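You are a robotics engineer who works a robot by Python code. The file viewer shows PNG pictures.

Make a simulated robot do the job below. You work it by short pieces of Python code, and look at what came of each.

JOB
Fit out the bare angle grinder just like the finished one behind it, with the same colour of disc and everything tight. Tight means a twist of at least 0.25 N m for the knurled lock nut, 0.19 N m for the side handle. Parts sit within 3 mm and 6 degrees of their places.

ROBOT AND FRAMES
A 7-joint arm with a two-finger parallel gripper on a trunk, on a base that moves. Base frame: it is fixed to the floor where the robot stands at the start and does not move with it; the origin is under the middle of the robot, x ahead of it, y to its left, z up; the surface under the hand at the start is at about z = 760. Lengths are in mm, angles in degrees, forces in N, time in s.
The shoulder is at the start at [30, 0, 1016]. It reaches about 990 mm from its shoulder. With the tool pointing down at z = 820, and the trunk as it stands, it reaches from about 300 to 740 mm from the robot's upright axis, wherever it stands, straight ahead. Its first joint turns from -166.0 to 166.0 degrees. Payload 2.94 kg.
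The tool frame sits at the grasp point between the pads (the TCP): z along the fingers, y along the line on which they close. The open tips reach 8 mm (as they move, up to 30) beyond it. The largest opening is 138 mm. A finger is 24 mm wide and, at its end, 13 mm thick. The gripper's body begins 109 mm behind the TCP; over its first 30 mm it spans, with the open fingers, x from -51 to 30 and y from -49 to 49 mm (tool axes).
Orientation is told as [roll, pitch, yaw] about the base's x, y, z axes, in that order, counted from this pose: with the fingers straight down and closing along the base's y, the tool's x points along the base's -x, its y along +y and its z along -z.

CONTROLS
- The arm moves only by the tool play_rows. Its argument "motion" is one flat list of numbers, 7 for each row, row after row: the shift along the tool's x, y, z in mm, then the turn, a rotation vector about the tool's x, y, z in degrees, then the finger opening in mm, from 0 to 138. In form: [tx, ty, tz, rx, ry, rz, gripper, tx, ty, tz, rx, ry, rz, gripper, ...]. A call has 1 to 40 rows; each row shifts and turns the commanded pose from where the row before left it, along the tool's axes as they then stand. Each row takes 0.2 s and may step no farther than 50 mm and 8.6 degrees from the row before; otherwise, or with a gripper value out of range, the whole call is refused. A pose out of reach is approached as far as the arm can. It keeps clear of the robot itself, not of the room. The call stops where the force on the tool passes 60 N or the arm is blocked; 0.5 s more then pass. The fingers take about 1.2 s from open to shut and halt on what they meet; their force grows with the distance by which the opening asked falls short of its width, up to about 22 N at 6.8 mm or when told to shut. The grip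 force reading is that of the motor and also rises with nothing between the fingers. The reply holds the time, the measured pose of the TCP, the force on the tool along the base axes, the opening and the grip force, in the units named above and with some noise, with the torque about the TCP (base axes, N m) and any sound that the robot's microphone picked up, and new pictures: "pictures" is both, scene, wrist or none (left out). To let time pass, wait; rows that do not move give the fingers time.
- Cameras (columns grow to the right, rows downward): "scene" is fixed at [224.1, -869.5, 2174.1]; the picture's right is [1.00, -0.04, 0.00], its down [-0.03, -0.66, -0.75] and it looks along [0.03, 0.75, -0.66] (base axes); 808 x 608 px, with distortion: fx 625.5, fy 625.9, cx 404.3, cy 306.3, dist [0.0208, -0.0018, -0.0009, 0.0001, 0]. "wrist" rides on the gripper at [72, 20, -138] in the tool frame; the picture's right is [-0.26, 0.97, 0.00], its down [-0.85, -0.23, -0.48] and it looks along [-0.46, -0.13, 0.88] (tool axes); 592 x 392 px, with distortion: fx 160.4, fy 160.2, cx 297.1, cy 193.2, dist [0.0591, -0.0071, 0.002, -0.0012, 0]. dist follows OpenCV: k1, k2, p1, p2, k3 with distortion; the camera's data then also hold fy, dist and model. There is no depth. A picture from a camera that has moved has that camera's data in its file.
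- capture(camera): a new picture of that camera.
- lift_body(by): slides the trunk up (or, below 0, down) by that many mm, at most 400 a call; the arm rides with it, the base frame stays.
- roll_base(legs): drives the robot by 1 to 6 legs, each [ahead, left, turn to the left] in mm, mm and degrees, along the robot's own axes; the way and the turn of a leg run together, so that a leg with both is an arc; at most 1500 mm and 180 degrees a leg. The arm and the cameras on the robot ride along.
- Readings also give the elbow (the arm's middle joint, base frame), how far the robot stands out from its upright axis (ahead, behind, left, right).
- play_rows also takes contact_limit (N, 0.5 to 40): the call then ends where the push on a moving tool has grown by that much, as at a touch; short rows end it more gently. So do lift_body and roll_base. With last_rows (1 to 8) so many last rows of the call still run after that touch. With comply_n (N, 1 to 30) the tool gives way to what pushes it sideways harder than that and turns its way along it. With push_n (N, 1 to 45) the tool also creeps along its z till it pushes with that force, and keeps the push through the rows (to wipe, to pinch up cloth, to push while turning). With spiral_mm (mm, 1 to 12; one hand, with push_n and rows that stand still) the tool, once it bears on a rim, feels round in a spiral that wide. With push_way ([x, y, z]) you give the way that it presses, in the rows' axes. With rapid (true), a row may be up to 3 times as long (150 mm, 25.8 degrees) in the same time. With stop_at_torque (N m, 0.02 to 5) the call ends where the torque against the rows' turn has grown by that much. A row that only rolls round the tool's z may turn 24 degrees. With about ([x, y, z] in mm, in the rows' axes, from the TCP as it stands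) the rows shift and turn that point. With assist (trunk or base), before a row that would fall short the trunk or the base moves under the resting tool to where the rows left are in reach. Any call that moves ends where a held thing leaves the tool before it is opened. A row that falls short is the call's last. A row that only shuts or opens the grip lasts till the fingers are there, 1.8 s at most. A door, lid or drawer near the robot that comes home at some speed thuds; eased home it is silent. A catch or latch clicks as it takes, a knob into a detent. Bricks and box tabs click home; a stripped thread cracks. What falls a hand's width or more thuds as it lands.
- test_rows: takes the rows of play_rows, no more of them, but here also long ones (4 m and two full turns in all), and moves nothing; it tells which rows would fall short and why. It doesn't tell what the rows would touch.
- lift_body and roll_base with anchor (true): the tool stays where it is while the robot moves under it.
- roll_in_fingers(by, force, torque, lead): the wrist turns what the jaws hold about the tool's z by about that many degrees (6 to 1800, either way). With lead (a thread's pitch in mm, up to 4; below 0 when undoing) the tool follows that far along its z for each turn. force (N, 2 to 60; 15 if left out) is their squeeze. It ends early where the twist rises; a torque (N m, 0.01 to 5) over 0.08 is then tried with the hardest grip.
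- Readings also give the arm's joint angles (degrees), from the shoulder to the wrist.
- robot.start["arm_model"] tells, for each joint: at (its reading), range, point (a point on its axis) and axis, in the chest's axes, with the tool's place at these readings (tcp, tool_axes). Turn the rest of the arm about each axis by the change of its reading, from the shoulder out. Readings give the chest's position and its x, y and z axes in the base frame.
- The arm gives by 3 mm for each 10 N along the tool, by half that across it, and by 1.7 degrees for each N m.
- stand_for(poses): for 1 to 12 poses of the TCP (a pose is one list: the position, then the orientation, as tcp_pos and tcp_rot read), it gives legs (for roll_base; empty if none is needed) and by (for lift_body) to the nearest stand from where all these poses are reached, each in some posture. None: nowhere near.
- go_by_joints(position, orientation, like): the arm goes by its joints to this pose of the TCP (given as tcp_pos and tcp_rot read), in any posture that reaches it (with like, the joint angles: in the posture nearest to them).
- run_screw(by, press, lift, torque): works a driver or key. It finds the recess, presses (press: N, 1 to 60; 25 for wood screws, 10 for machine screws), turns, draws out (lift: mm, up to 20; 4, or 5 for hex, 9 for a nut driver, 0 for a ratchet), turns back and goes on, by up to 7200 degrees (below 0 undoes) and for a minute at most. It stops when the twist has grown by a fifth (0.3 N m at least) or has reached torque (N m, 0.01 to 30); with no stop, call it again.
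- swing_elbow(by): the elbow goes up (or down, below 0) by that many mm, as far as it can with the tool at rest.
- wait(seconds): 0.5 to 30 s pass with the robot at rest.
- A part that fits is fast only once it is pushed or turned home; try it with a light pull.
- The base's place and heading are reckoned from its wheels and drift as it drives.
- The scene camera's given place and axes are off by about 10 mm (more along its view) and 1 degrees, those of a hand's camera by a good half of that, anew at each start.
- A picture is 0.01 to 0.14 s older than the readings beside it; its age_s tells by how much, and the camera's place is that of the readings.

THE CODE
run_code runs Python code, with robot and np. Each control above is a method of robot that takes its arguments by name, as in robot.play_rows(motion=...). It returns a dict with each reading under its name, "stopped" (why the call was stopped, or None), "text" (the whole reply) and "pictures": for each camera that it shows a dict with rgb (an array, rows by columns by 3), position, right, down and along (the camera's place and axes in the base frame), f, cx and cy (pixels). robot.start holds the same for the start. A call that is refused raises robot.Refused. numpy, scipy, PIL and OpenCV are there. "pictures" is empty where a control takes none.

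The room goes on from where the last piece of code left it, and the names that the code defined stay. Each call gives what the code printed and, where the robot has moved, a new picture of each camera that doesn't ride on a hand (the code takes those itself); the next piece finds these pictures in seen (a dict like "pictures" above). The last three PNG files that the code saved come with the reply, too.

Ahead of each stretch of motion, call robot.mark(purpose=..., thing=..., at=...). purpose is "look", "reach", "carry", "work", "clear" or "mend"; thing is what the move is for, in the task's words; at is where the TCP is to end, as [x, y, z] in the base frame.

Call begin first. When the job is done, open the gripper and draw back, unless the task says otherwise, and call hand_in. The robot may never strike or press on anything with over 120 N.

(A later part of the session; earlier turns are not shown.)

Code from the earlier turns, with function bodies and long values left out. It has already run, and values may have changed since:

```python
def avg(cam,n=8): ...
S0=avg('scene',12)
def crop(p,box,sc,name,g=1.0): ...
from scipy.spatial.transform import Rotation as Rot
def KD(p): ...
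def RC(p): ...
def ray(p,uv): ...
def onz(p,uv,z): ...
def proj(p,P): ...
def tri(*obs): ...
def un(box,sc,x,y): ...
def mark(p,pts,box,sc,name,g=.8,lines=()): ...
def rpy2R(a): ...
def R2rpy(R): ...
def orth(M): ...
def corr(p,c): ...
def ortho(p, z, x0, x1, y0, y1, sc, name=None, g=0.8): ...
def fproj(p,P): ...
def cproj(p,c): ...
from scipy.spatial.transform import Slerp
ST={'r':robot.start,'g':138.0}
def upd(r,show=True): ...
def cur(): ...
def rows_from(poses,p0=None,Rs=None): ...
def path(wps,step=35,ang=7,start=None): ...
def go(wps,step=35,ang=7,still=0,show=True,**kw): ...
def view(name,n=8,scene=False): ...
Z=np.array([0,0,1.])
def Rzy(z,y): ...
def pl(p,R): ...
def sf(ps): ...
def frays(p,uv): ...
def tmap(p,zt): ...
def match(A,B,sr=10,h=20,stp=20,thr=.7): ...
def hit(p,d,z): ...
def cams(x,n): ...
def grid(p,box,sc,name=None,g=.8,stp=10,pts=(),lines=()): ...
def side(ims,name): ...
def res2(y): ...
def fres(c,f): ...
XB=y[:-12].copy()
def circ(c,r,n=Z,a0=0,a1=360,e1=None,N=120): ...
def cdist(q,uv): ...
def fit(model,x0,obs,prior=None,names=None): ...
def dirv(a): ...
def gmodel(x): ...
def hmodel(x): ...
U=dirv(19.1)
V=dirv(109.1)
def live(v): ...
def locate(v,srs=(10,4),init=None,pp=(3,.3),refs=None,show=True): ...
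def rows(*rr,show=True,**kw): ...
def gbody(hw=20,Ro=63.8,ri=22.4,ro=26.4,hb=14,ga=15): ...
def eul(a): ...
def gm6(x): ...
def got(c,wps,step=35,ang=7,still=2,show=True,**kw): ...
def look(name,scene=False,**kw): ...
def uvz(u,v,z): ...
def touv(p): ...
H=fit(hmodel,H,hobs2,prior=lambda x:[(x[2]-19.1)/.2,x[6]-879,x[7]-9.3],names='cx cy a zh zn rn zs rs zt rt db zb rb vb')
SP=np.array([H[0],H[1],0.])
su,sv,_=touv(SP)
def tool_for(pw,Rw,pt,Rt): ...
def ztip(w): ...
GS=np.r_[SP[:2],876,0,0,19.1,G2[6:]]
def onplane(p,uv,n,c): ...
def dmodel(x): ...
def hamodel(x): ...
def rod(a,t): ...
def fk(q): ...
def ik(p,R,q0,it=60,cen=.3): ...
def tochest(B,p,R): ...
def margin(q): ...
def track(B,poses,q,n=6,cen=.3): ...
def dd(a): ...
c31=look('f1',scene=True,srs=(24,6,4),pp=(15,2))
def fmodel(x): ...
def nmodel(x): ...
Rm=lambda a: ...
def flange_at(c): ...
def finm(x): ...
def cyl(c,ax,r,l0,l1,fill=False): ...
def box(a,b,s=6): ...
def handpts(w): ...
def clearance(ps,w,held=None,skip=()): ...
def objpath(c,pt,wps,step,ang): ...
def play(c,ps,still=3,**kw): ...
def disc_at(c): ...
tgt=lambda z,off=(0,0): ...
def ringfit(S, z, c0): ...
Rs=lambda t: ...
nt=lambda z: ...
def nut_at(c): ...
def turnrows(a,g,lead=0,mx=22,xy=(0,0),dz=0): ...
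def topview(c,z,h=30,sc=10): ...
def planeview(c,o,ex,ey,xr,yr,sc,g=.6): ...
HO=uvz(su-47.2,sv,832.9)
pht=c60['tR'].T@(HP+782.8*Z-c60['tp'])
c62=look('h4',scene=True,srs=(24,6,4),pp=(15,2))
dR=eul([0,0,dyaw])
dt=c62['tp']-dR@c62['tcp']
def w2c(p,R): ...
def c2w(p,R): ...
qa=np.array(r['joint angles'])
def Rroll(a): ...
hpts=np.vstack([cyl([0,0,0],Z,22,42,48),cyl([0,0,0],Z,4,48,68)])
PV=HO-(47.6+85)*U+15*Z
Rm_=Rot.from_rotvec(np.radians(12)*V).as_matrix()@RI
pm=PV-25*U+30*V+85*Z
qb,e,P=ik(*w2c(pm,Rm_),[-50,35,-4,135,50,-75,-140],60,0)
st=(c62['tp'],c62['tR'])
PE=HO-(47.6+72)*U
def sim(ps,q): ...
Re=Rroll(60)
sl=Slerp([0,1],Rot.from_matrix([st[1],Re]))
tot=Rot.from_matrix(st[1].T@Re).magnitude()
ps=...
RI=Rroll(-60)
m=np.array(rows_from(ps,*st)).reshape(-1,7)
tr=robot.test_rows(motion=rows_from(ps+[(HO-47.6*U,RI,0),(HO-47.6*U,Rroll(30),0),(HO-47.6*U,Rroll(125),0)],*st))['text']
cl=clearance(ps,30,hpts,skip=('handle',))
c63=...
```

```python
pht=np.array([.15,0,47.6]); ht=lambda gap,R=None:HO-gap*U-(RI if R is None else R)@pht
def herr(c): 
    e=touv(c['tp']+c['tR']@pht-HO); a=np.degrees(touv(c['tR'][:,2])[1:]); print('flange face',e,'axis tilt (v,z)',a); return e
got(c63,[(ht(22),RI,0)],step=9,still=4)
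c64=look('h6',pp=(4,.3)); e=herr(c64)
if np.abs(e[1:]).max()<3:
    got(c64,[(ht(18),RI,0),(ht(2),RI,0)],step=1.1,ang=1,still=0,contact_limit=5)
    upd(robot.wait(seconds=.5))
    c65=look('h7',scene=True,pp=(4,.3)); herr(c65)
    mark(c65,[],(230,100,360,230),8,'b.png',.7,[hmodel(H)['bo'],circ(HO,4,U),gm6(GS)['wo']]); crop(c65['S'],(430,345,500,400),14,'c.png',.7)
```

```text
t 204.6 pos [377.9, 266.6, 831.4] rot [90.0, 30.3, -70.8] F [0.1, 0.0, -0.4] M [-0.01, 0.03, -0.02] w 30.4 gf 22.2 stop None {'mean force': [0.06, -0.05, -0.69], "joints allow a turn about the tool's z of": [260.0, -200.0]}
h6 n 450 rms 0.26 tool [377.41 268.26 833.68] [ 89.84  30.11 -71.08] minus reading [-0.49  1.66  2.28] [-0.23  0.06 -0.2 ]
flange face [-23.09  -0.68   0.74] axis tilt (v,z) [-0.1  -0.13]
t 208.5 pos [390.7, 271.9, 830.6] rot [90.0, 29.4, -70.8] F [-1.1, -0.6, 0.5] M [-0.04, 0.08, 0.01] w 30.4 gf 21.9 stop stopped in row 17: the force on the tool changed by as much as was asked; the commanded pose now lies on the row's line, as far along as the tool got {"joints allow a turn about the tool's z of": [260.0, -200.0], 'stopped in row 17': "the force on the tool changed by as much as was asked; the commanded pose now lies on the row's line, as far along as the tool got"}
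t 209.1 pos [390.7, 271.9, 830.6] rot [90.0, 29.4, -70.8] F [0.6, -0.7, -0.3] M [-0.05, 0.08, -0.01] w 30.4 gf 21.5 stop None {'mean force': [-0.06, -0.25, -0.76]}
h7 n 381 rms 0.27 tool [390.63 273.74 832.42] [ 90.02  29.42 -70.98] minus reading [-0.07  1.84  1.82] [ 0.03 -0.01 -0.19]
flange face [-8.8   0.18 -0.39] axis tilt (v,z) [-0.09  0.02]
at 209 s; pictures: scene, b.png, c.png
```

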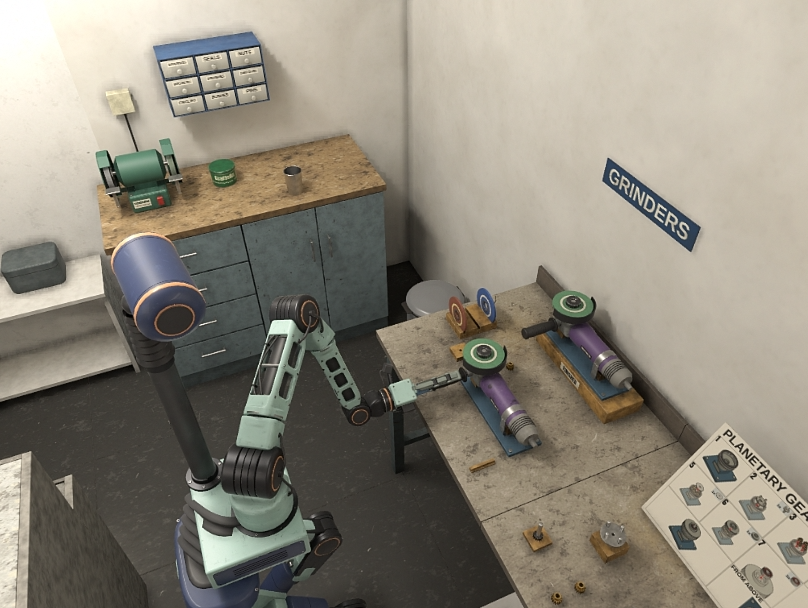

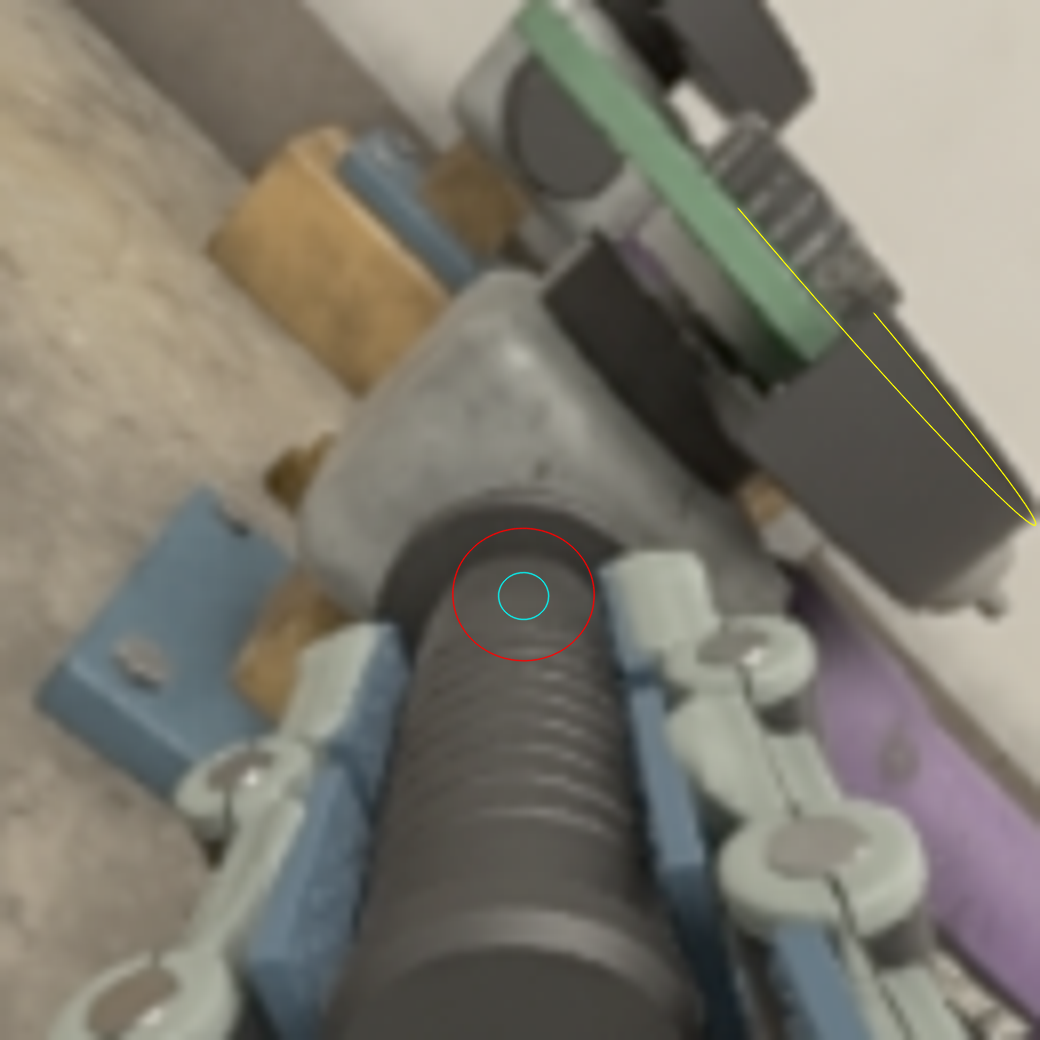

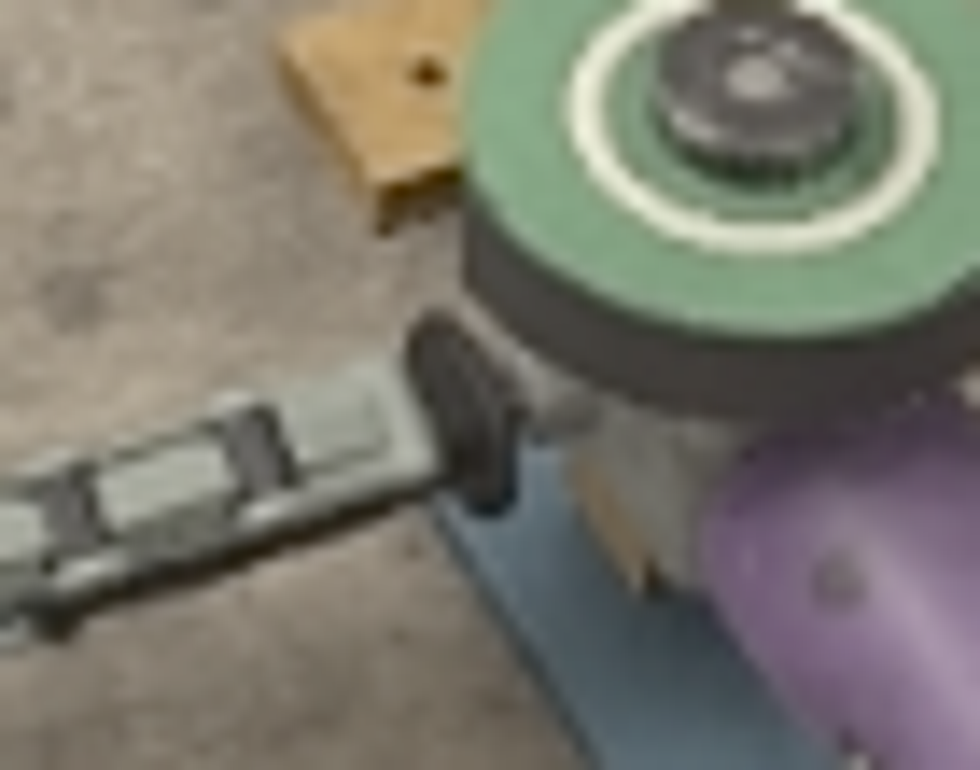

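```python
ax=[c63['tp']+c63['tR']@(pht+[0,0,l]) for l in range(30)]; print('stud length',np.argmin(np.linalg.norm(fproj(c63['S'],np.array(ax))-un((350,340),8,789,316),axis=1)))
print(clearance([(ht(0,Rroll(a)),Rroll(a),0) for a in range(-180,181,15)],40,skip=('handle',)),ST['r']['joint angles'])
robot.mark(purpose='work',thing='side handle',at=list(ht(0)))
r=rows([0,0,0,0,0,0,0],[0,0,0,0,0,0,0],*turnrows(195,0,0,14),push_n=5,stop_at_torque=0.25)
r=upd(robot.wait(seconds=.5)); print(r['joint angles'])
v=view('h8',scene=True); crop(v,(0,0,592,392),2,'a.png',.8)
def viareading(v,ref):
    c=live(v); c['position']=c['position']+(ref['position']-live(ref['v'])['position']) if 'v' in ref else c['position']; return c
print(touv(np.array(r['tcp_pos'])-c65['tcp']))
crop(v['scene'],(430,345,500,400),14,'c.png',.7)
```

```text
stud length 14
{'hand-guard': (6, 5), 'hand-head': (33, 13), 'hand-body': (32, 23), 'hand-disc': (19, 19), 'hand-bench': 13} [-58.7, 61.8, -23.8, 122.7, -135.2, 76.7, -44.2]
t 212.8 pos [390.8, 270.8, 830.4] rot [-89.7, -44.5, 108.7] F [-4.3, -4.1, -3.4] M [-0.09, 0.15, 0.06] w 30.4 gf 21.9 stop None {"joints allow a turn about the tool's z of": [60.0, -360.0]}
t 213.4 pos [390.8, 270.8, 830.4] rot [-89.6, -44.6, 108.8] F [-4.8, -3.9, -3.3] M [-0.05, 0.16, 0.06] w 30.4 gf 21.7 stop None {'mean force': [-5.33, -3.95, -2.6]}
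[-14.2, 60.9, 21.5, 122.8, -155.7, 99.3, 118.4]
[-0.27 -1.07 -0.2 ]
at 213 s; pictures: scene, a.png, c.png
```

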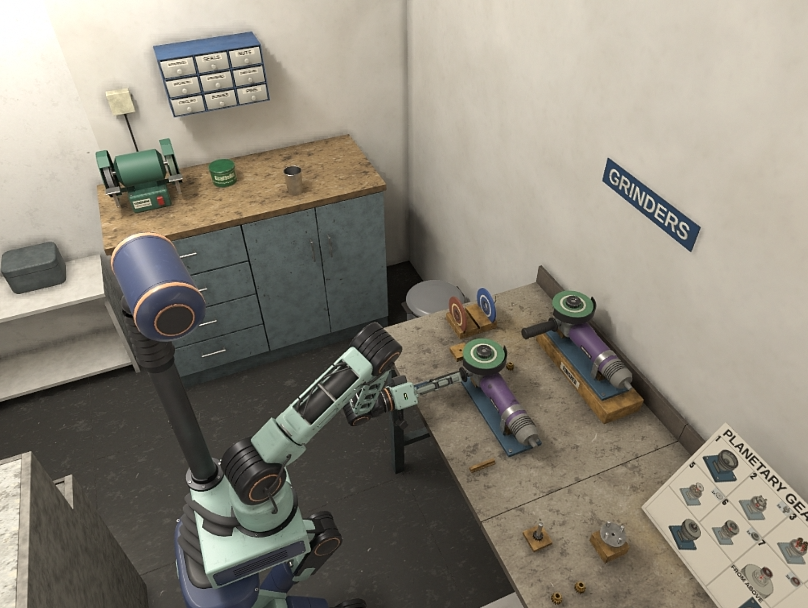

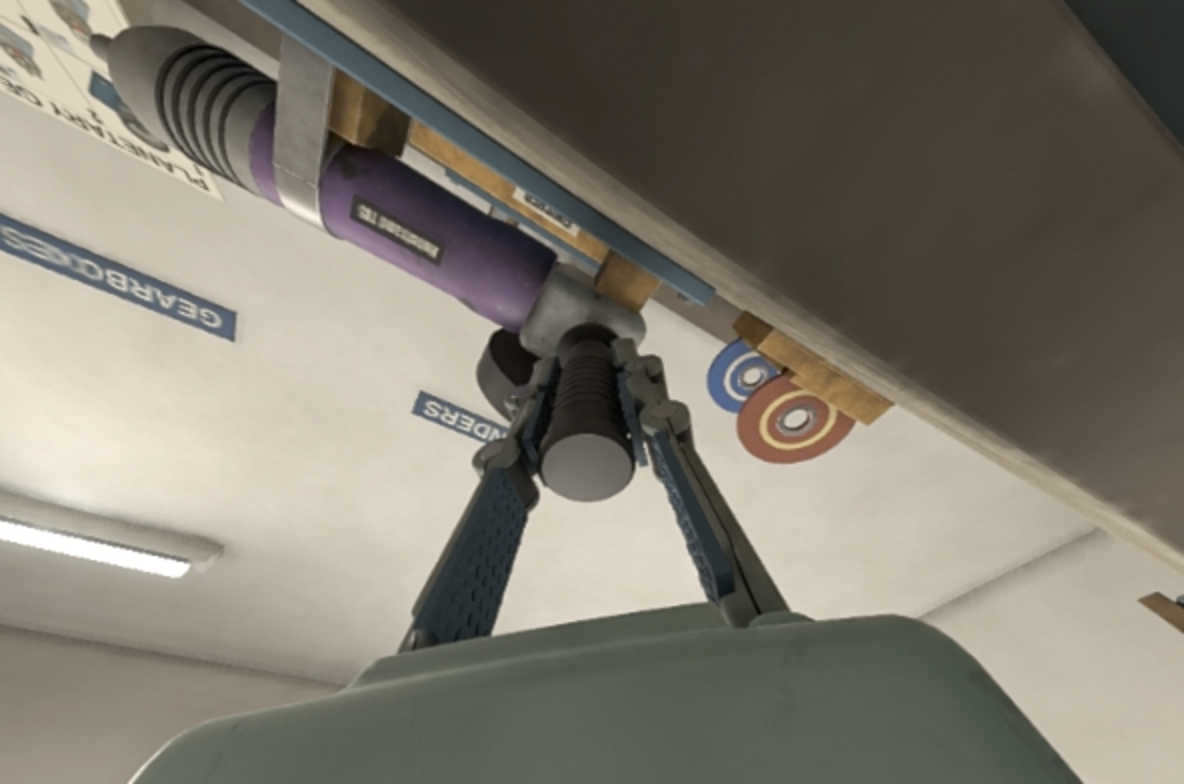

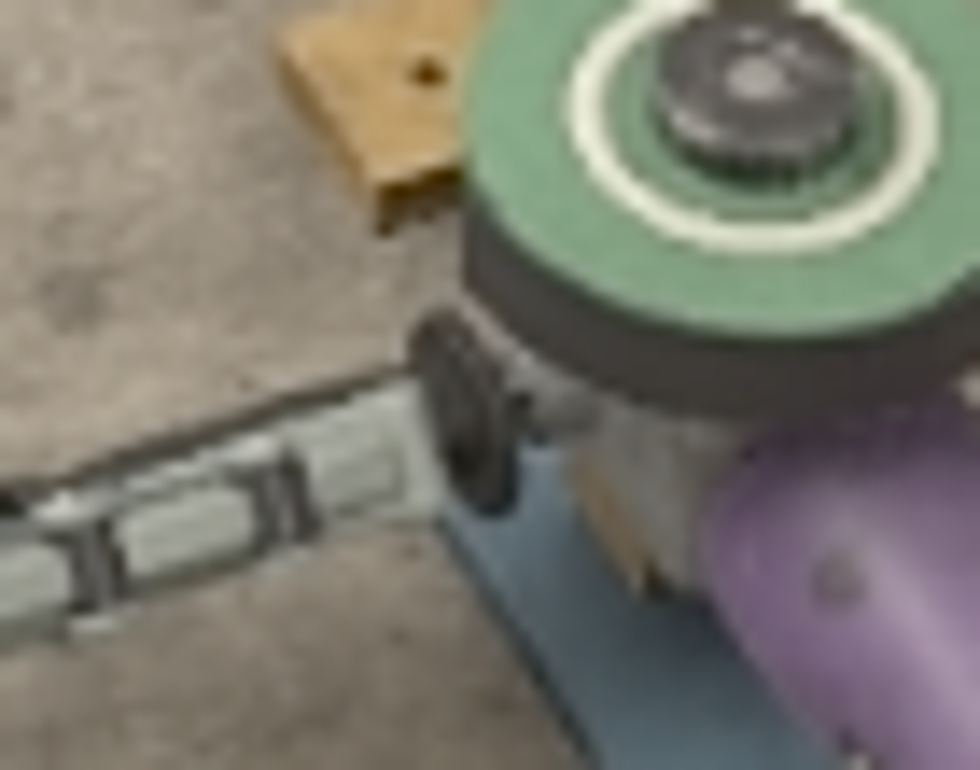

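```python
h8=v; p8=np.array(r['tcp_pos'])
r=rows(*[[0,0,-.8,0,0,0,0]]*3,*[[0,0,0,0,0,0,0]]*3); back=2.4; print(touv(np.array(r['mean force'])))
for i in range(4):
    if np.array(r['mean force'])@U>3: break
    r=rows([0,0,-.8,0,0,0,0],*[[0,0,0,0,0,0,0]]*3); back+=.8; print(touv(np.array(r['mean force'])),touv(np.array(r['tcp_pos'])-p8))
    if (np.array(r['tcp_pos'])-p8)@U<-2.5: break
print(back)
```

```text
t 214.6 pos [390.8, 270.8, 830.5] rot [-89.6, -44.7, 108.9] F [-0.2, -3.1, -4.1] M [-0.08, 0.19, 0.01] w 30.4 gf 21.9 stop None {'mean force': [-0.29, -2.34, -4.37], "joints allow a turn about the tool's z of": [60.0, -360.0]}
[-1.04 -2.12 -4.37]
t 215.5 pos [390.8, 270.8, 830.5] rot [-89.6, -44.7, 108.9] F [1.8, -2.5, -5.1] M [-0.05, 0.18, 0.05] w 30.4 gf 22.0 stop None {'mean force': [1.7, -2.76, -4.41], "joints allow a turn about the tool's z of": [60.0, -360.0]}
[ 0.7  -3.16 -4.41] [0.  0.  0.1]
t 216.4 pos [390.8, 270.9, 830.5] rot [-89.7, -44.7, 108.8] F [3.5, -2.3, -5.3] M [-0.05, 0.17, 0.07] w 30.4 gf 22.0 stop None {'mean force': [3.67, -2.13, -6.31], "joints allow a turn about the tool's z of": [60.0, -360.0]}
[ 2.77 -3.21 -6.31] [0.03 0.09 0.1 ]
t 217.3 pos [390.8, 270.8, 830.5] rot [-89.6, -44.7, 108.9] F [6.7, 0.1, -5.8] M [-0.08, 0.17, 0.09] w 30.4 gf 22.1 stop None {'mean force': [5.75, 0.04, -6.18], "joints allow a turn about the tool's z of": [60.0, -360.0]}
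[ 5.45 -1.84 -6.18] [0.  0.  0.1]
4.8
at 217 s; pictures: scene
```

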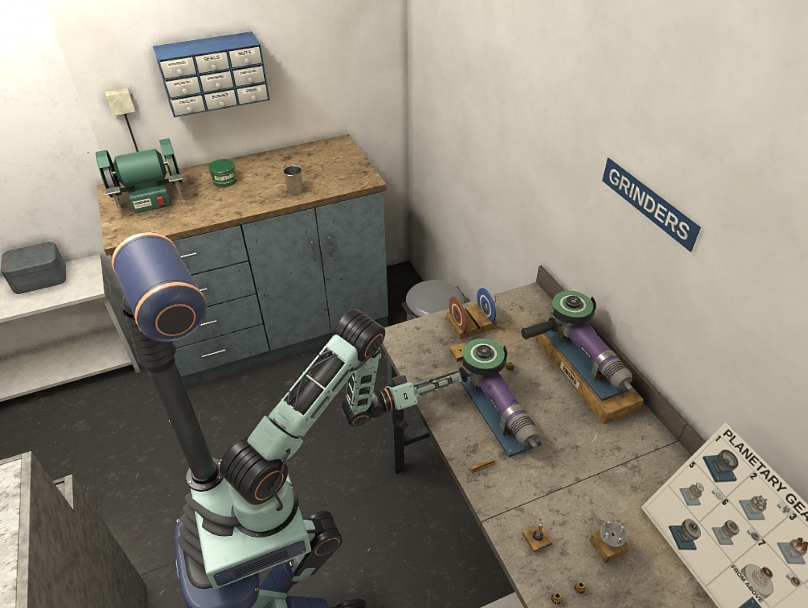

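```python
_,Rc=cur(); sh=Rc.T@(1.7*U-.3*V-.6*Z)
rows([*sh,0,0,0,0],[0,0,0,0,0,0,39],*turnrows(-285,39),[0,0,0,0,0,0,0]); print(ST['r']['joint angles'])
pa=np.array(ST['r']['tcp_pos'])
r=rows(*turnrows(275,0,1.5,20),stop_at_torque=0.15); print(r['joint angles'])
r=upd(robot.wait(seconds=.5)); print('advance',touv(pa-p8),touv(np.array(r['tcp_pos'])-p8),'F',touv(np.array(r['mean force'])))
h9=view('h9',scene=True)
side([mark(h8,[],(245,135,345,265),6,None,.7),mark(h9,[],(245,135,345,265),6,None,.7)],'a.png')
side([mark(s,[],(452,360,480,388),16,None,.7) for s in (c65['S'],h8['scene'],h9['scene'])],'c.png')
```

```text
t 221.6 pos [391.4, 272.2, 830.3] rot [89.9, -60.2, -70.4] F [0.6, -1.5, 0.4] M [0.0, -0.08, 0.06] w 30.1 gf 21.9 stop None {"joints allow a turn about the tool's z of": [350.0, -110.0]}
[-86.7, 83.7, -52.9, 122.9, -129.1, 50.2, -107.3]
t 225.0 pos [392.1, 272.8, 830.3] rot [-90.0, -34.9, 109.3] F [0.1, -0.3, -0.3] M [-0.07, 0.09, -0.01] w 30.1 gf 21.3 stop None {"joints allow a turn about the tool's z of": [70.0, -360.0]}
[-27.2, 57.9, 8.1, 122.9, -148.8, 94.0, 119.2]
t 225.5 pos [392.1, 272.8, 830.3] rot [-90.0, -34.8, 109.4] F [0.8, -0.1, 0.5] M [0.01, 0.09, 0.0] w 30.1 gf 22.3 stop None {'mean force': [0.05, -0.12, -0.18]}
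advance [ 1.03  1.13 -0.1 ] [ 1.88  1.46 -0.1 ] F [ 0.01 -0.13 -0.18]
at 225 s; pictures: scene, a.png, c.png
```

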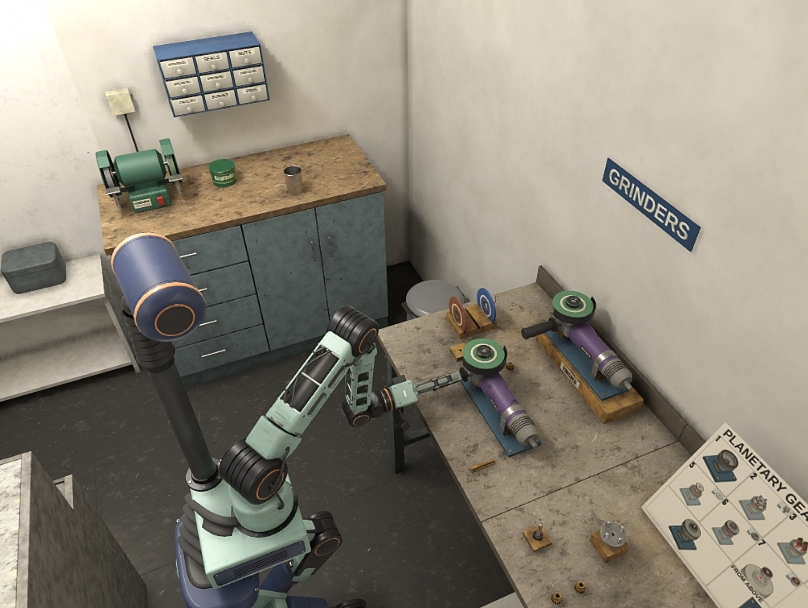

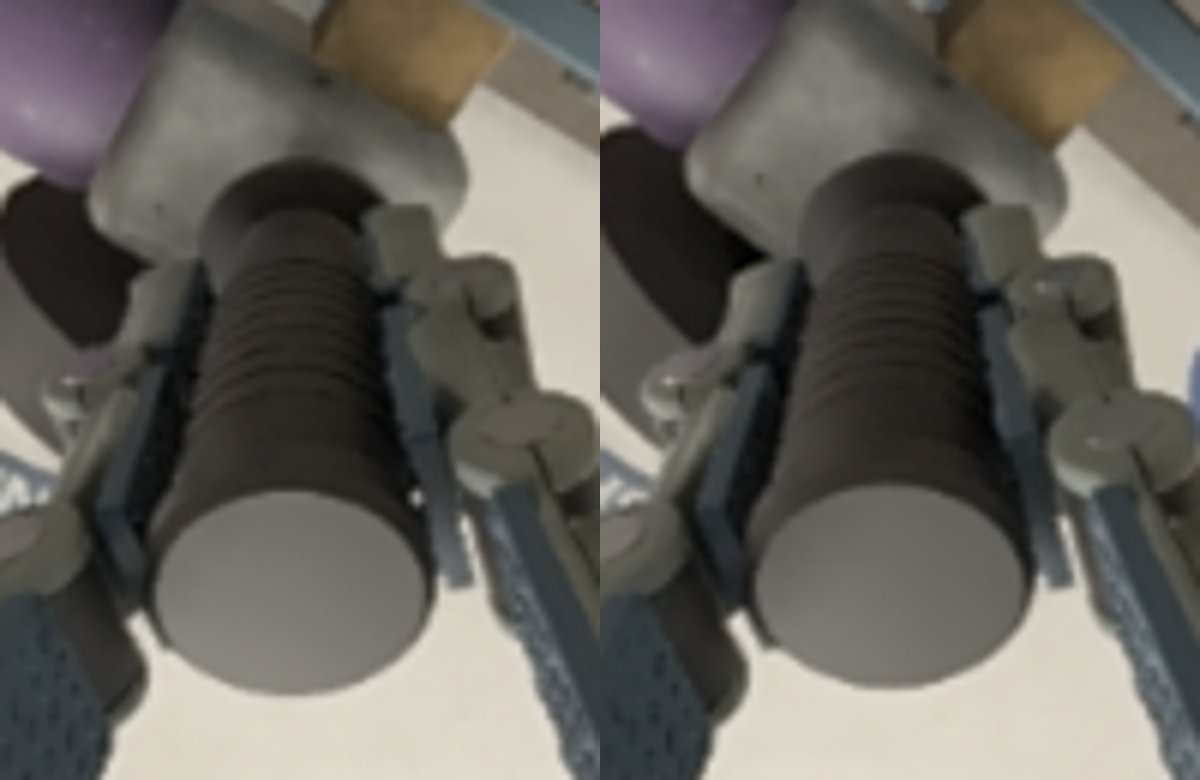

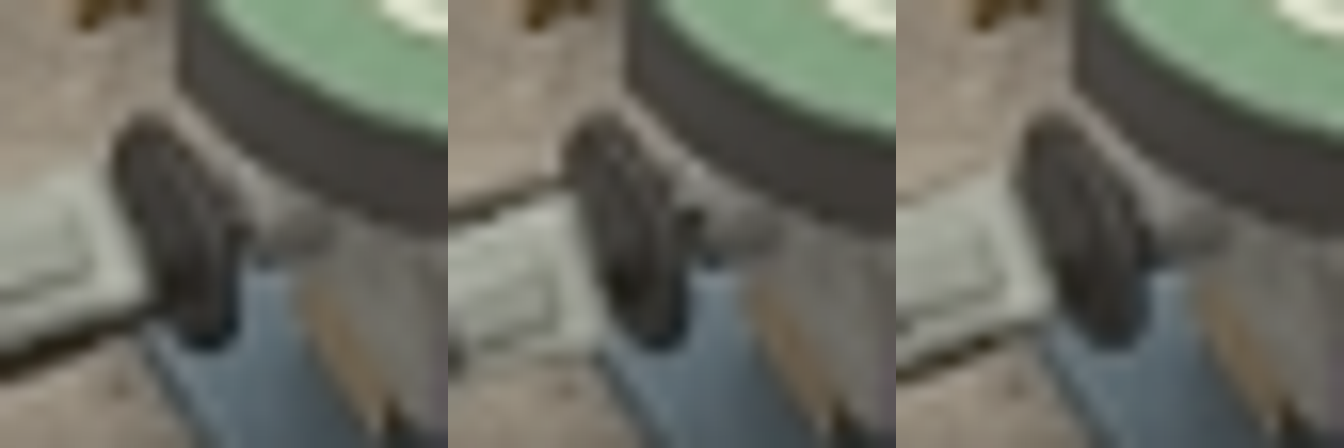

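```python
HV=[]
for i in range(3):
    rows([0,0,0,0,0,0,39],*turnrows(-270,39),[0,0,0,0,0,0,0],show=False)
    if ST['r']['stopped']: print(ST['r']['text']); break
    r=rows(*turnrows(270,0,1.6,15 if i<2 else 11),stop_at_torque=0.14)
    print('advance',touv(np.array(r['tcp_pos'])-p8),'M',touv(np.array(r['torque'])))
    HV.append(view('h1%d'%i,scene=True))
    if r['stopped'] or 'heard' in r: break
side([mark(s,[],(452,360,480,388),12,None,.7) for s in [h9['scene']]+[h['scene'] for h in HV]],'c.png')
side([mark(h9,[],(245,135,345,265),6,None,.7),mark(HV[-1],[],(245,135,345,265),6,None,.7)],'a.png')
```

```text
t 234.2 pos [393.6, 272.7, 829.7] rot [-90.0, -35.1, 109.8] F [-2.9, -4.0, -3.5] M [-0.01, -0.1, 0.37] w 30.1 gf 21.5 stop None {"joints allow a turn about the tool's z of": [70.0, -360.0]}
advance [ 3.27  0.88 -0.7 ] M [-0.04 -0.09  0.37]
t 242.9 pos [396.3, 274.1, 830.0] rot [-90.0, -34.9, 109.3] F [0.0, -0.3, -0.5] M [-0.11, 0.2, 0.05] w 30.1 gf 21.6 stop None {"joints allow a turn about the tool's z of": [70.0, -360.0]}
advance [ 6.28  1.32 -0.4 ] M [-0.04  0.22  0.05]
t 252.8 pos [397.2, 274.6, 830.5] rot [-90.0, -35.0, 109.4] F [3.7, -1.5, -0.2] M [-0.11, 0.17, -0.03] w 30.1 gf 21.7 stop None {"joints allow a turn about the tool's z of": [70.0, -360.0]}
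advance [7.29 1.5  0.1 ] M [-0.05  0.2  -0.03]
at 253 s; pictures: scene, c.png, a.png
```

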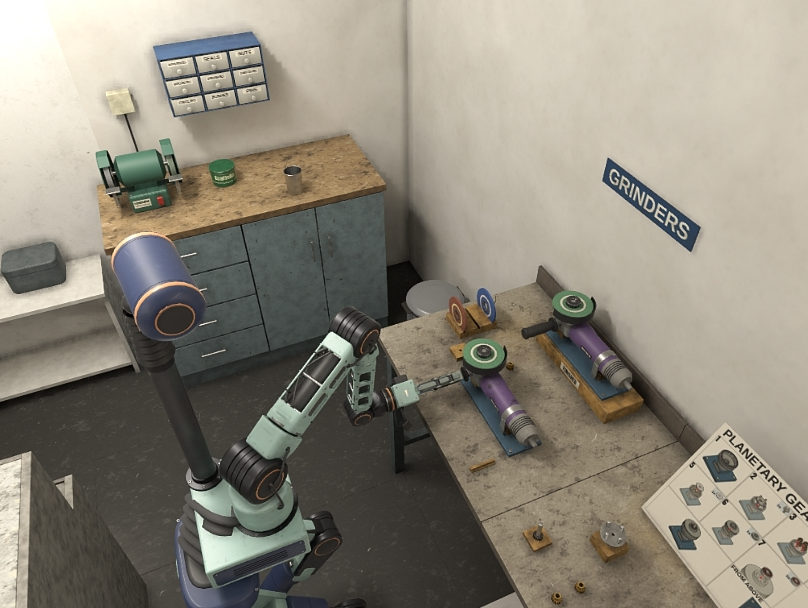

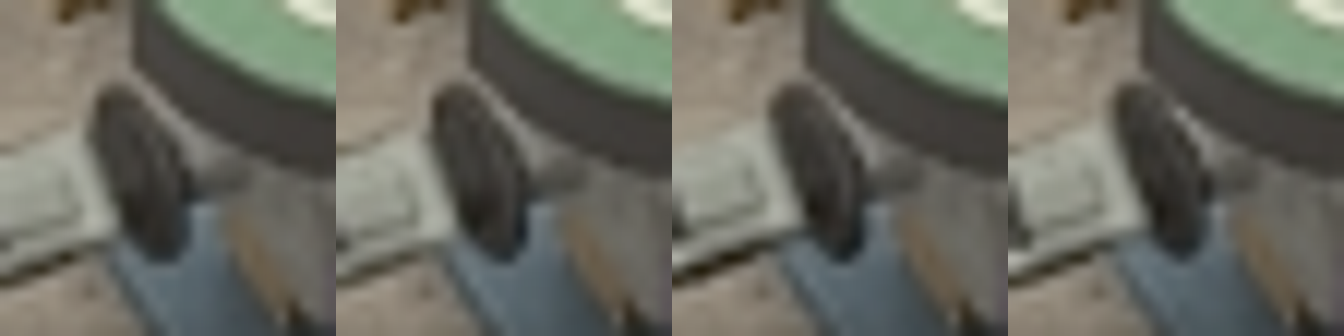

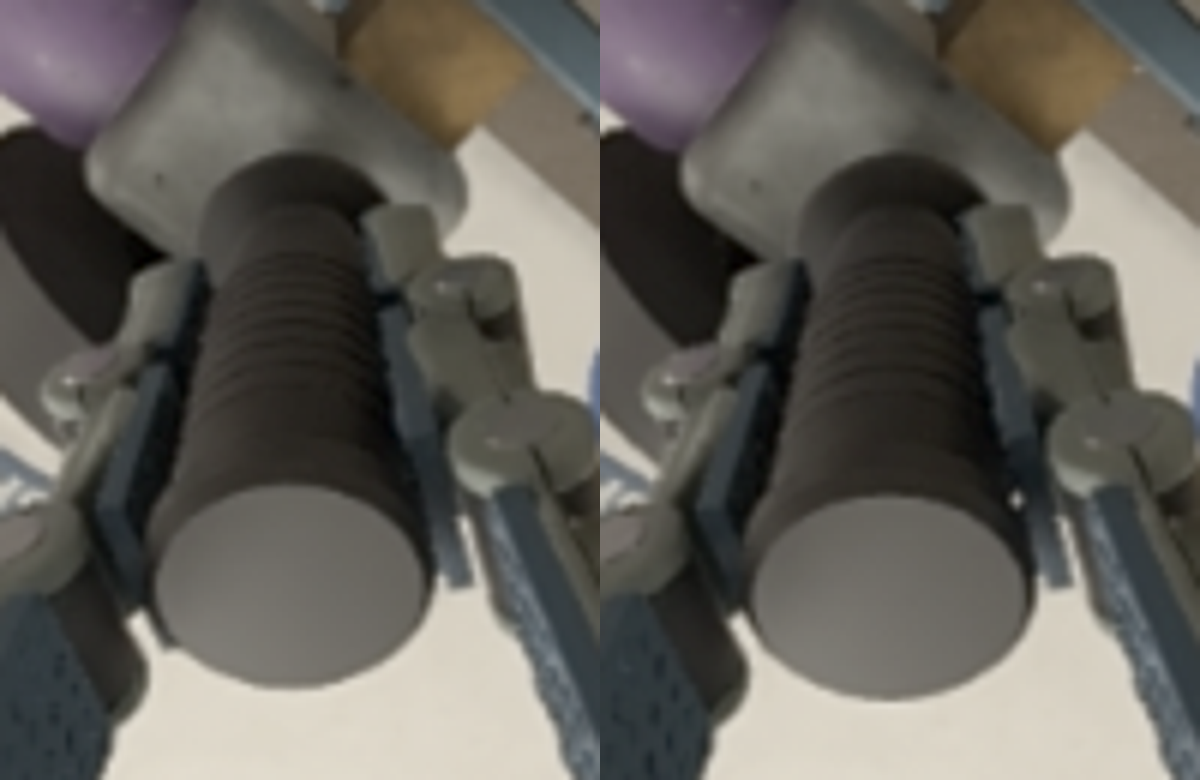

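```python
for i in range(4):
    rows([0,0,0,0,0,0,39],*turnrows(-270,39),[0,0,0,0,0,0,0],show=False)
    if ST['r']['stopped']: print(ST['r']['text']); break
    r=rows(*turnrows(270,0,1.5,9),stop_at_torque=0.14)
    print('advance',touv(np.array(r['tcp_pos'])-p8),'M',touv(np.array(r['torque'])),r['joint angles'])
    HV.append(view('h2%d'%i,scene=True))
    if r['stopped'] or 'heard' in r or (np.array(r['tcp_pos'])-p8)@U>12: break
side([mark(s,[],(452,360,480,388),12,None,.7) for s in [h['scene'] for h in HV[2:]]],'c.png')
crop(HV[-1],(0,0,592,392),2,'a.png',.8)
```

```text
t 260.9 pos [396.5, 274.4, 830.6] rot [81.2, 87.1, -79.3] F [1.7, -1.6, -0.7] M [0.19, 0.02, -0.05] w 30.1 gf 22.2 stop stopped in row 18: the torque grew by the amount asked; the commanded pose is now the measured one {"joints allow a turn about the tool's z of": [200.0, -260.0], 'stopped in row 18': 'the torque grew by the amount asked; the commanded pose is now the measured one'}
advance [6.56 1.54 0.2 ] M [ 0.19 -0.04 -0.05] [-54.9, 60.8, -20.6, 122.3, -137.4, 78.2, 11.1]
at 261 s; pictures: scene, c.png, a.png
```

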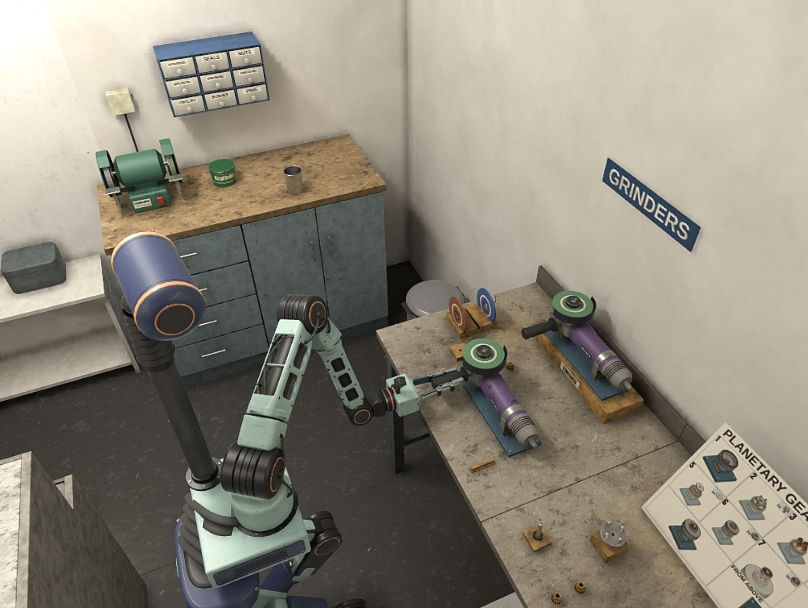

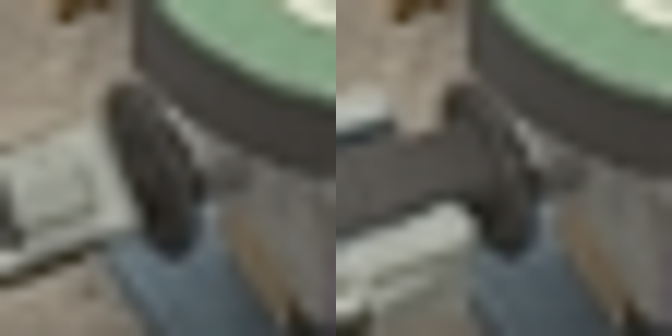

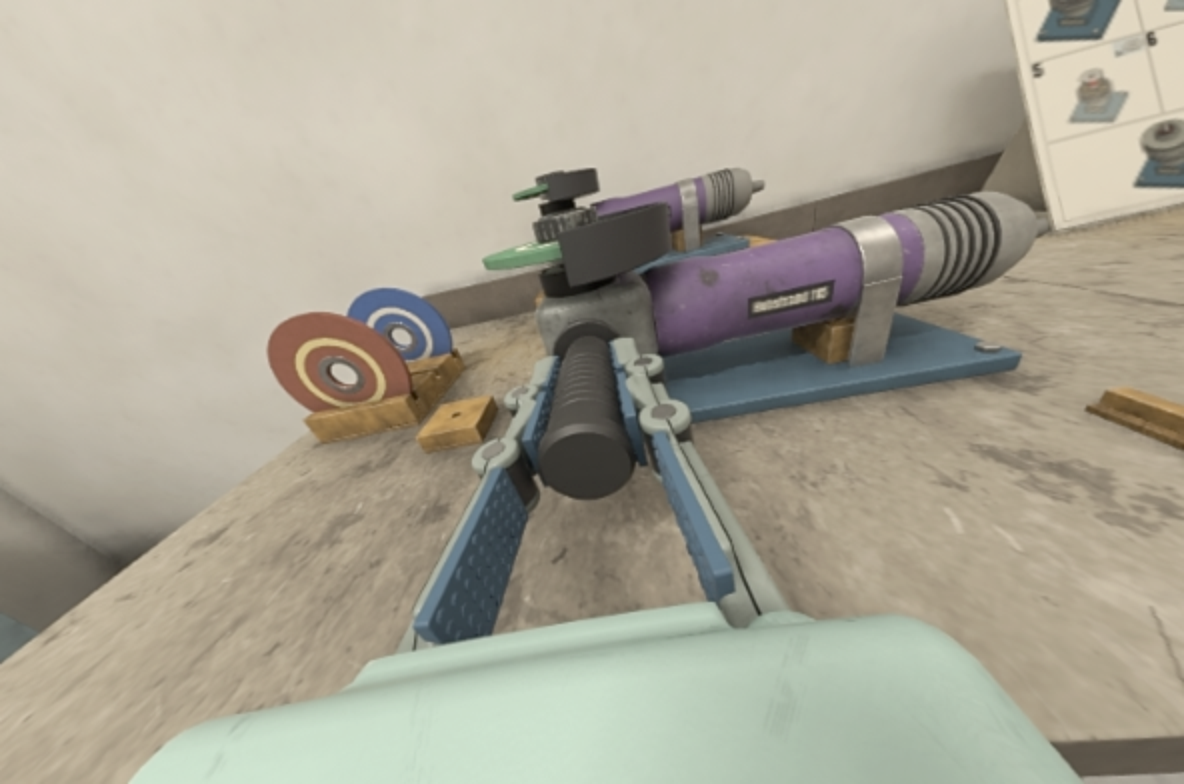

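```python
c70=locate(HV[-1],pp=(4,.3)); herr(c70)
def Mu(n=3):
    return np.array([np.array(robot.wait(seconds=.5)['torque'])@U for _ in range(n)])
tot=0
for i in range(12):
    r=rows([0,0,0,0,0,.5,0],[0,0,0,0,0,.5,0],show=False); tot+=1; m=-np.array(r['torque'])@U; print(tot,round(m,2),r['force'],r['grip_width'],r['joint angles'][6],r.get('heard'))
    if m>0.29 or 'heard' in r: break
print(-Mu(4)); r=upd(robot.wait(seconds=.5))
c71=look('h30',scene=True,pp=(4,.3)); herr(c71)
crop(c71,(255,195,335,265),12,'a.png',.6)
```

```text
h20 n 722 rms 0.25 tool [395.61 275.08 830.64] [ 78.42  86.96 -82.27] minus reading [-0.89  0.68  0.04] [-0.16  0.12 -0.2 ]
flange face [-3.66 -0.07 -2.62] axis tilt (v,z) [ 0.19 -0.61]
1 0.18 [2.5, -1.9, 0.2] 30.1 11.2 None
2 0.17 [2.2, -1.3, -0.4] 30.1 11.9 None
3 0.19 [2.5, -0.5, 0.6] 30.1 12.8 None
4 0.2 [3.7, 0.9, -0.8] 30.1 13.9 None
5 0.22 [2.2, 0.6, 0.4] 30.1 14.6 None
6 0.24 [2.5, 0.7, -0.6] 30.1 15.2 None
7 0.28 [2.8, -0.4, -0.3] 30.1 16.0 None
8 0.29 [2.4, 0.3, 0.0] 30.1 17.2 None
[0.27 0.32 0.28 0.21]
t 268.0 pos [396.5, 274.5, 830.6] rot [-84.5, 85.7, 114.9] F [2.9, -0.4, -0.9] M [-0.23, -0.13, 0.02] w 30.1 gf 21.6 stop None {'mean force': [2.98, -0.55, -0.05]}
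h30 n 580 rms 0.2 tool [395.57 275.29 830.6 ] [-82.18  85.76 117.14] minus reading [-0.93  0.79  0.  ] [-0.13  0.13 -0.07]
flange face [-3.63  0.17 -2.63] axis tilt (v,z) [ 0.24 -0.58]
at 268 s; pictures: scene, a.png
```

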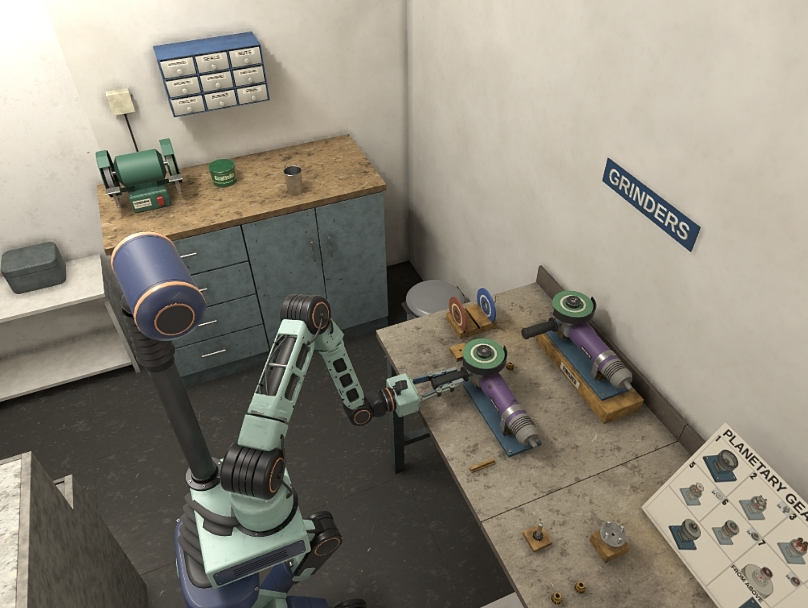

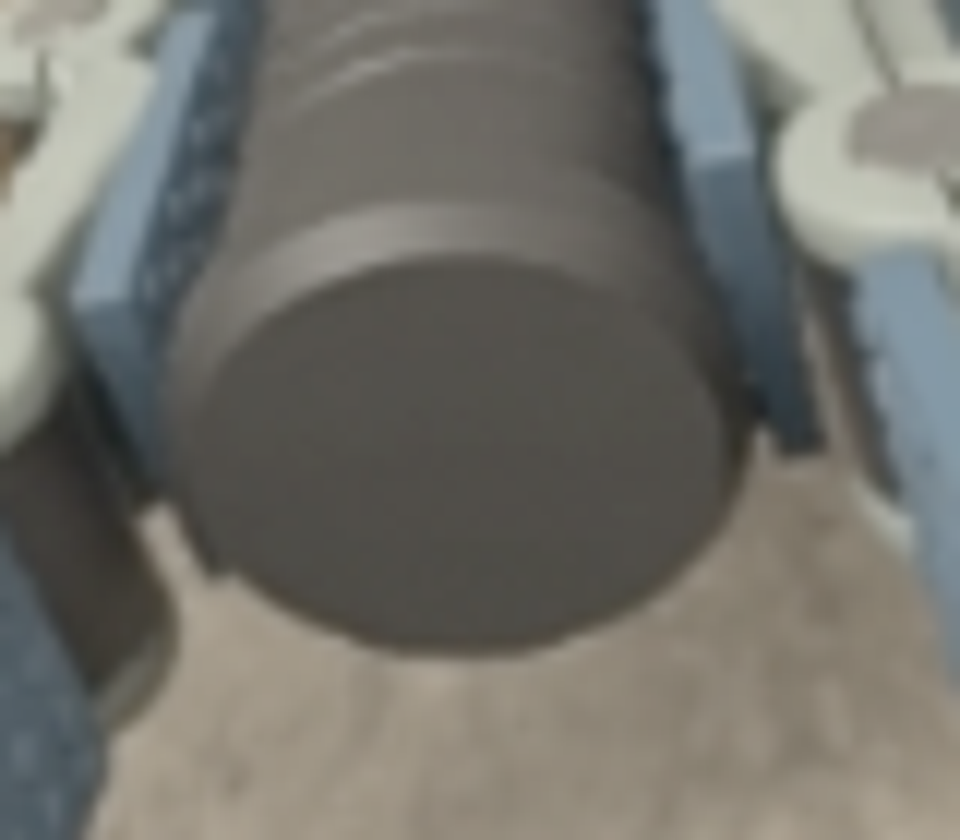

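```python
for i in range(2):
    r=rows([0,0,.2,0,0,.5,0],[0,0,.2,0,0,.5,0],show=False); print(round(-np.array(r['torque'])@U,2),r['force'],r.get('heard'))
print(-Mu(3)); upd(robot.wait(seconds=.5))
sN=corr(avg('scene',12),XB[:6]); ims=[]
def ringc(S,z,c0): return ringfit(S,z,c0)+SP
ours=ringc(sN,893,SP); fin=ringc(sN,943,uvz(858,164,0)); print(touv(ours),touv(fin))
for o in (ours-60*Z,fin-60*Z):
    w=o-sN['position']; w-=U*(w@U); w/=np.linalg.norm(w); ims.append(planeview(sN,o,np.cross(w,-U),-U,(-35,35),(10,160),6))
o=fin-60*Z; w=o-c31['position']; w-=U*(w@U); w/=np.linalg.norm(w); ims.append(planeview(c31,o,np.cross(w,-U),-U,(-35,35),(10,160),6))
o=uvz(su,sv,832.9); w=o-c71['position']; w-=U*(w@U); w/=np.linalg.norm(w)
side(ims,'a.png')
capf=fit(lambda x:dict(e=circ(uvz(su-x[0],sv+x[1],832.9+x[2]),16.4,U)),[147,0,0],[(c71,(255,195),12,dict(e=[(165,420),(460,200),(755,420),(460,662),(650,605),(280,605),(280,245),(640,250)]))],names='cap_d dv dz')
```

```text
0.28 [0.1, -0.3, -0.7] None
0.28 [0.5, -0.6, -0.2] None
[0.29 0.26 0.29]
t 271.6 pos [396.5, 274.5, 830.6] rot [-87.9, 84.2, 111.7] F [-0.1, -0.4, 0.4] M [-0.22, -0.1, -0.03] w 30.1 gf 21.6 stop None {'mean force': [0.06, 0.19, 0.01]}
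[562.44 132.37 893.  ] [861.91 163.07 943.  ]
cap_d=152.3±0.7 dv=-1.2±0.3 dz=0.8±0.6 rms px 0.21
at 272 s; pictures: scene, a.png
```

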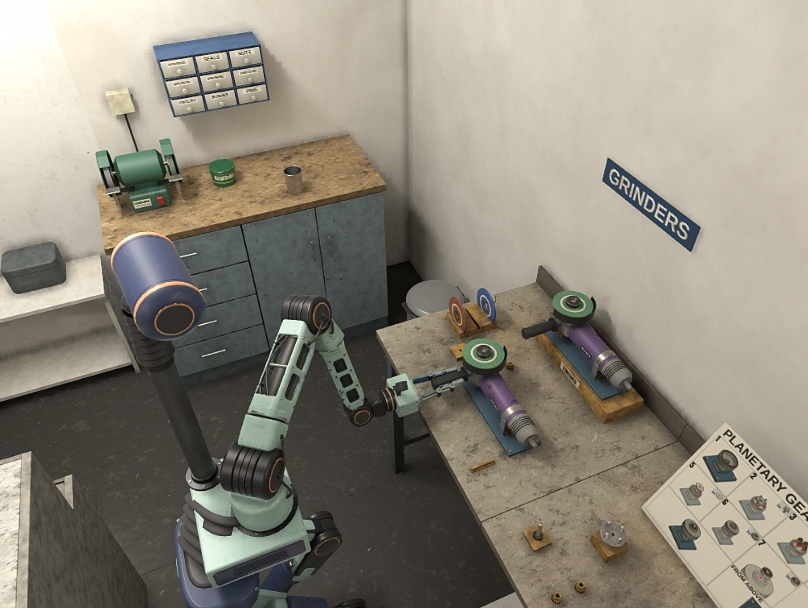

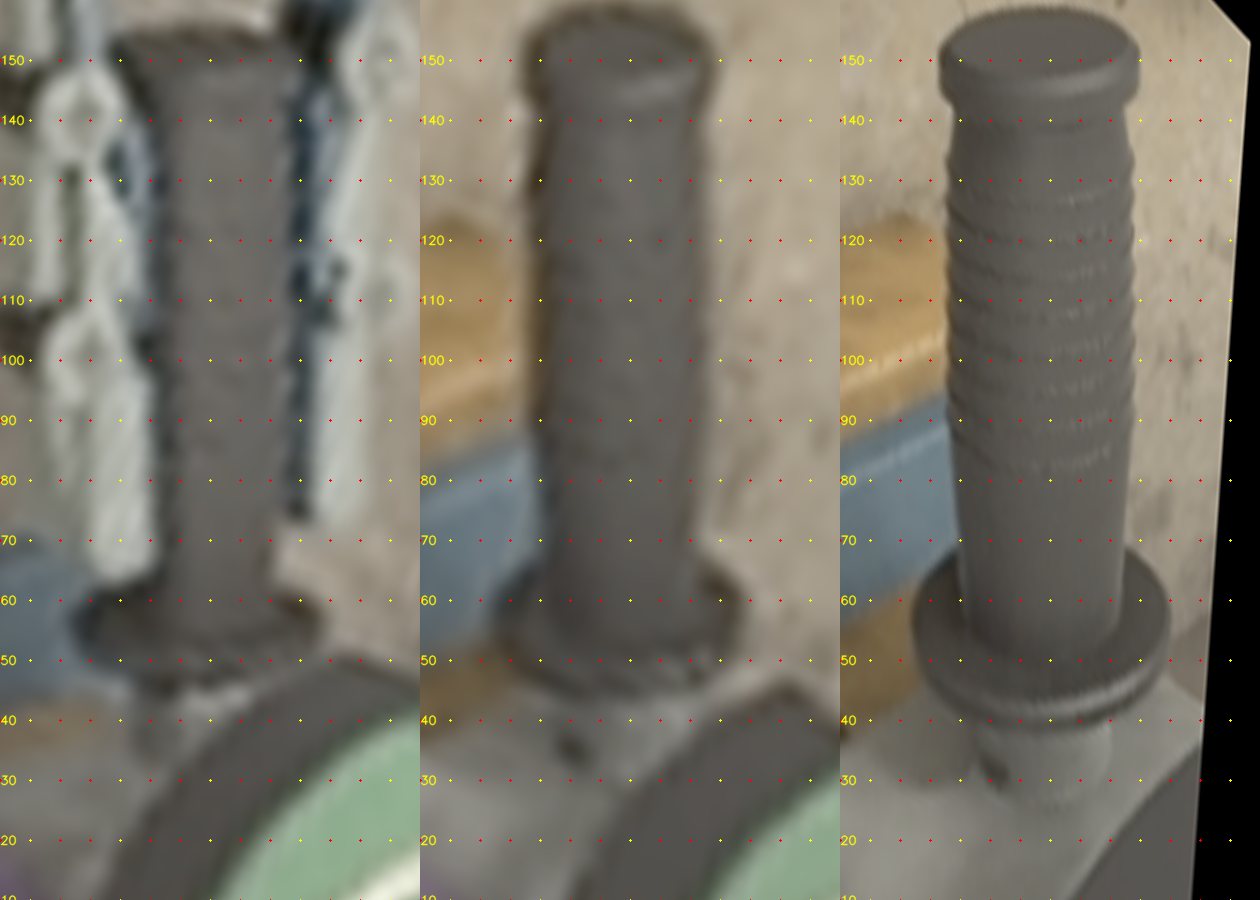

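```python
p,R=c71['tp'],cur()[1]; 
robot.mark(purpose='clear',thing='side handle',at=list(p-130*U))
rr=[[0,0,0,0,0,0,52]]+[[0,0,-d,0,0,0,52] for d in (6,14,20,22,22,22,16,8)]
tr=robot.test_rows(motion=[float(a) for q in rr for a in q])['text']; print(tr)
if tr.startswith('every'):
    rows(*rr); upd(robot.wait(seconds=1))
    c72=look('end',scene=True,pp=(4,.3))
    crop(c72,(180,80,420,260),5,'a.png',.8); crop(c72['S'],(400,265,690,500),4,'b.png',.8)
    d=np.abs(c72['S']['rgb'].astype(int)-S0['rgb']).max(2); crop(np.clip(d*3,0,255).astype(np.uint8),(370,250,808,608),2.5,'c.png')
```

```text
every row is in reach
t 274.1 pos [272.9, 230.6, 830.0] rot [-85.4, 83.5, 114.2] F [-0.5, -0.3, 0.7] M [0.0, -0.01, -0.02] w 51.7 gf 0.0 stop None {"joints allow a turn about the tool's z of": [170.0, -220.0]}
t 275.1 pos [273.2, 231.0, 830.0] rot [-85.6, 83.4, 113.8] F [-0.5, -0.6, -0.8] M [-0.04, -0.02, 0.03] w 51.7 gf 0.0 stop None {'mean force': [0.09, -0.14, 0.26]}
end n 680 rms 0.26 tool [273.75 232.34 830.98] [-84.32  83.54 115.01] minus reading [0.55 1.34 0.98] [-0.19  0.07 -0.06]
at 275 s; pictures: scene, a.png, b.png, c.png
```

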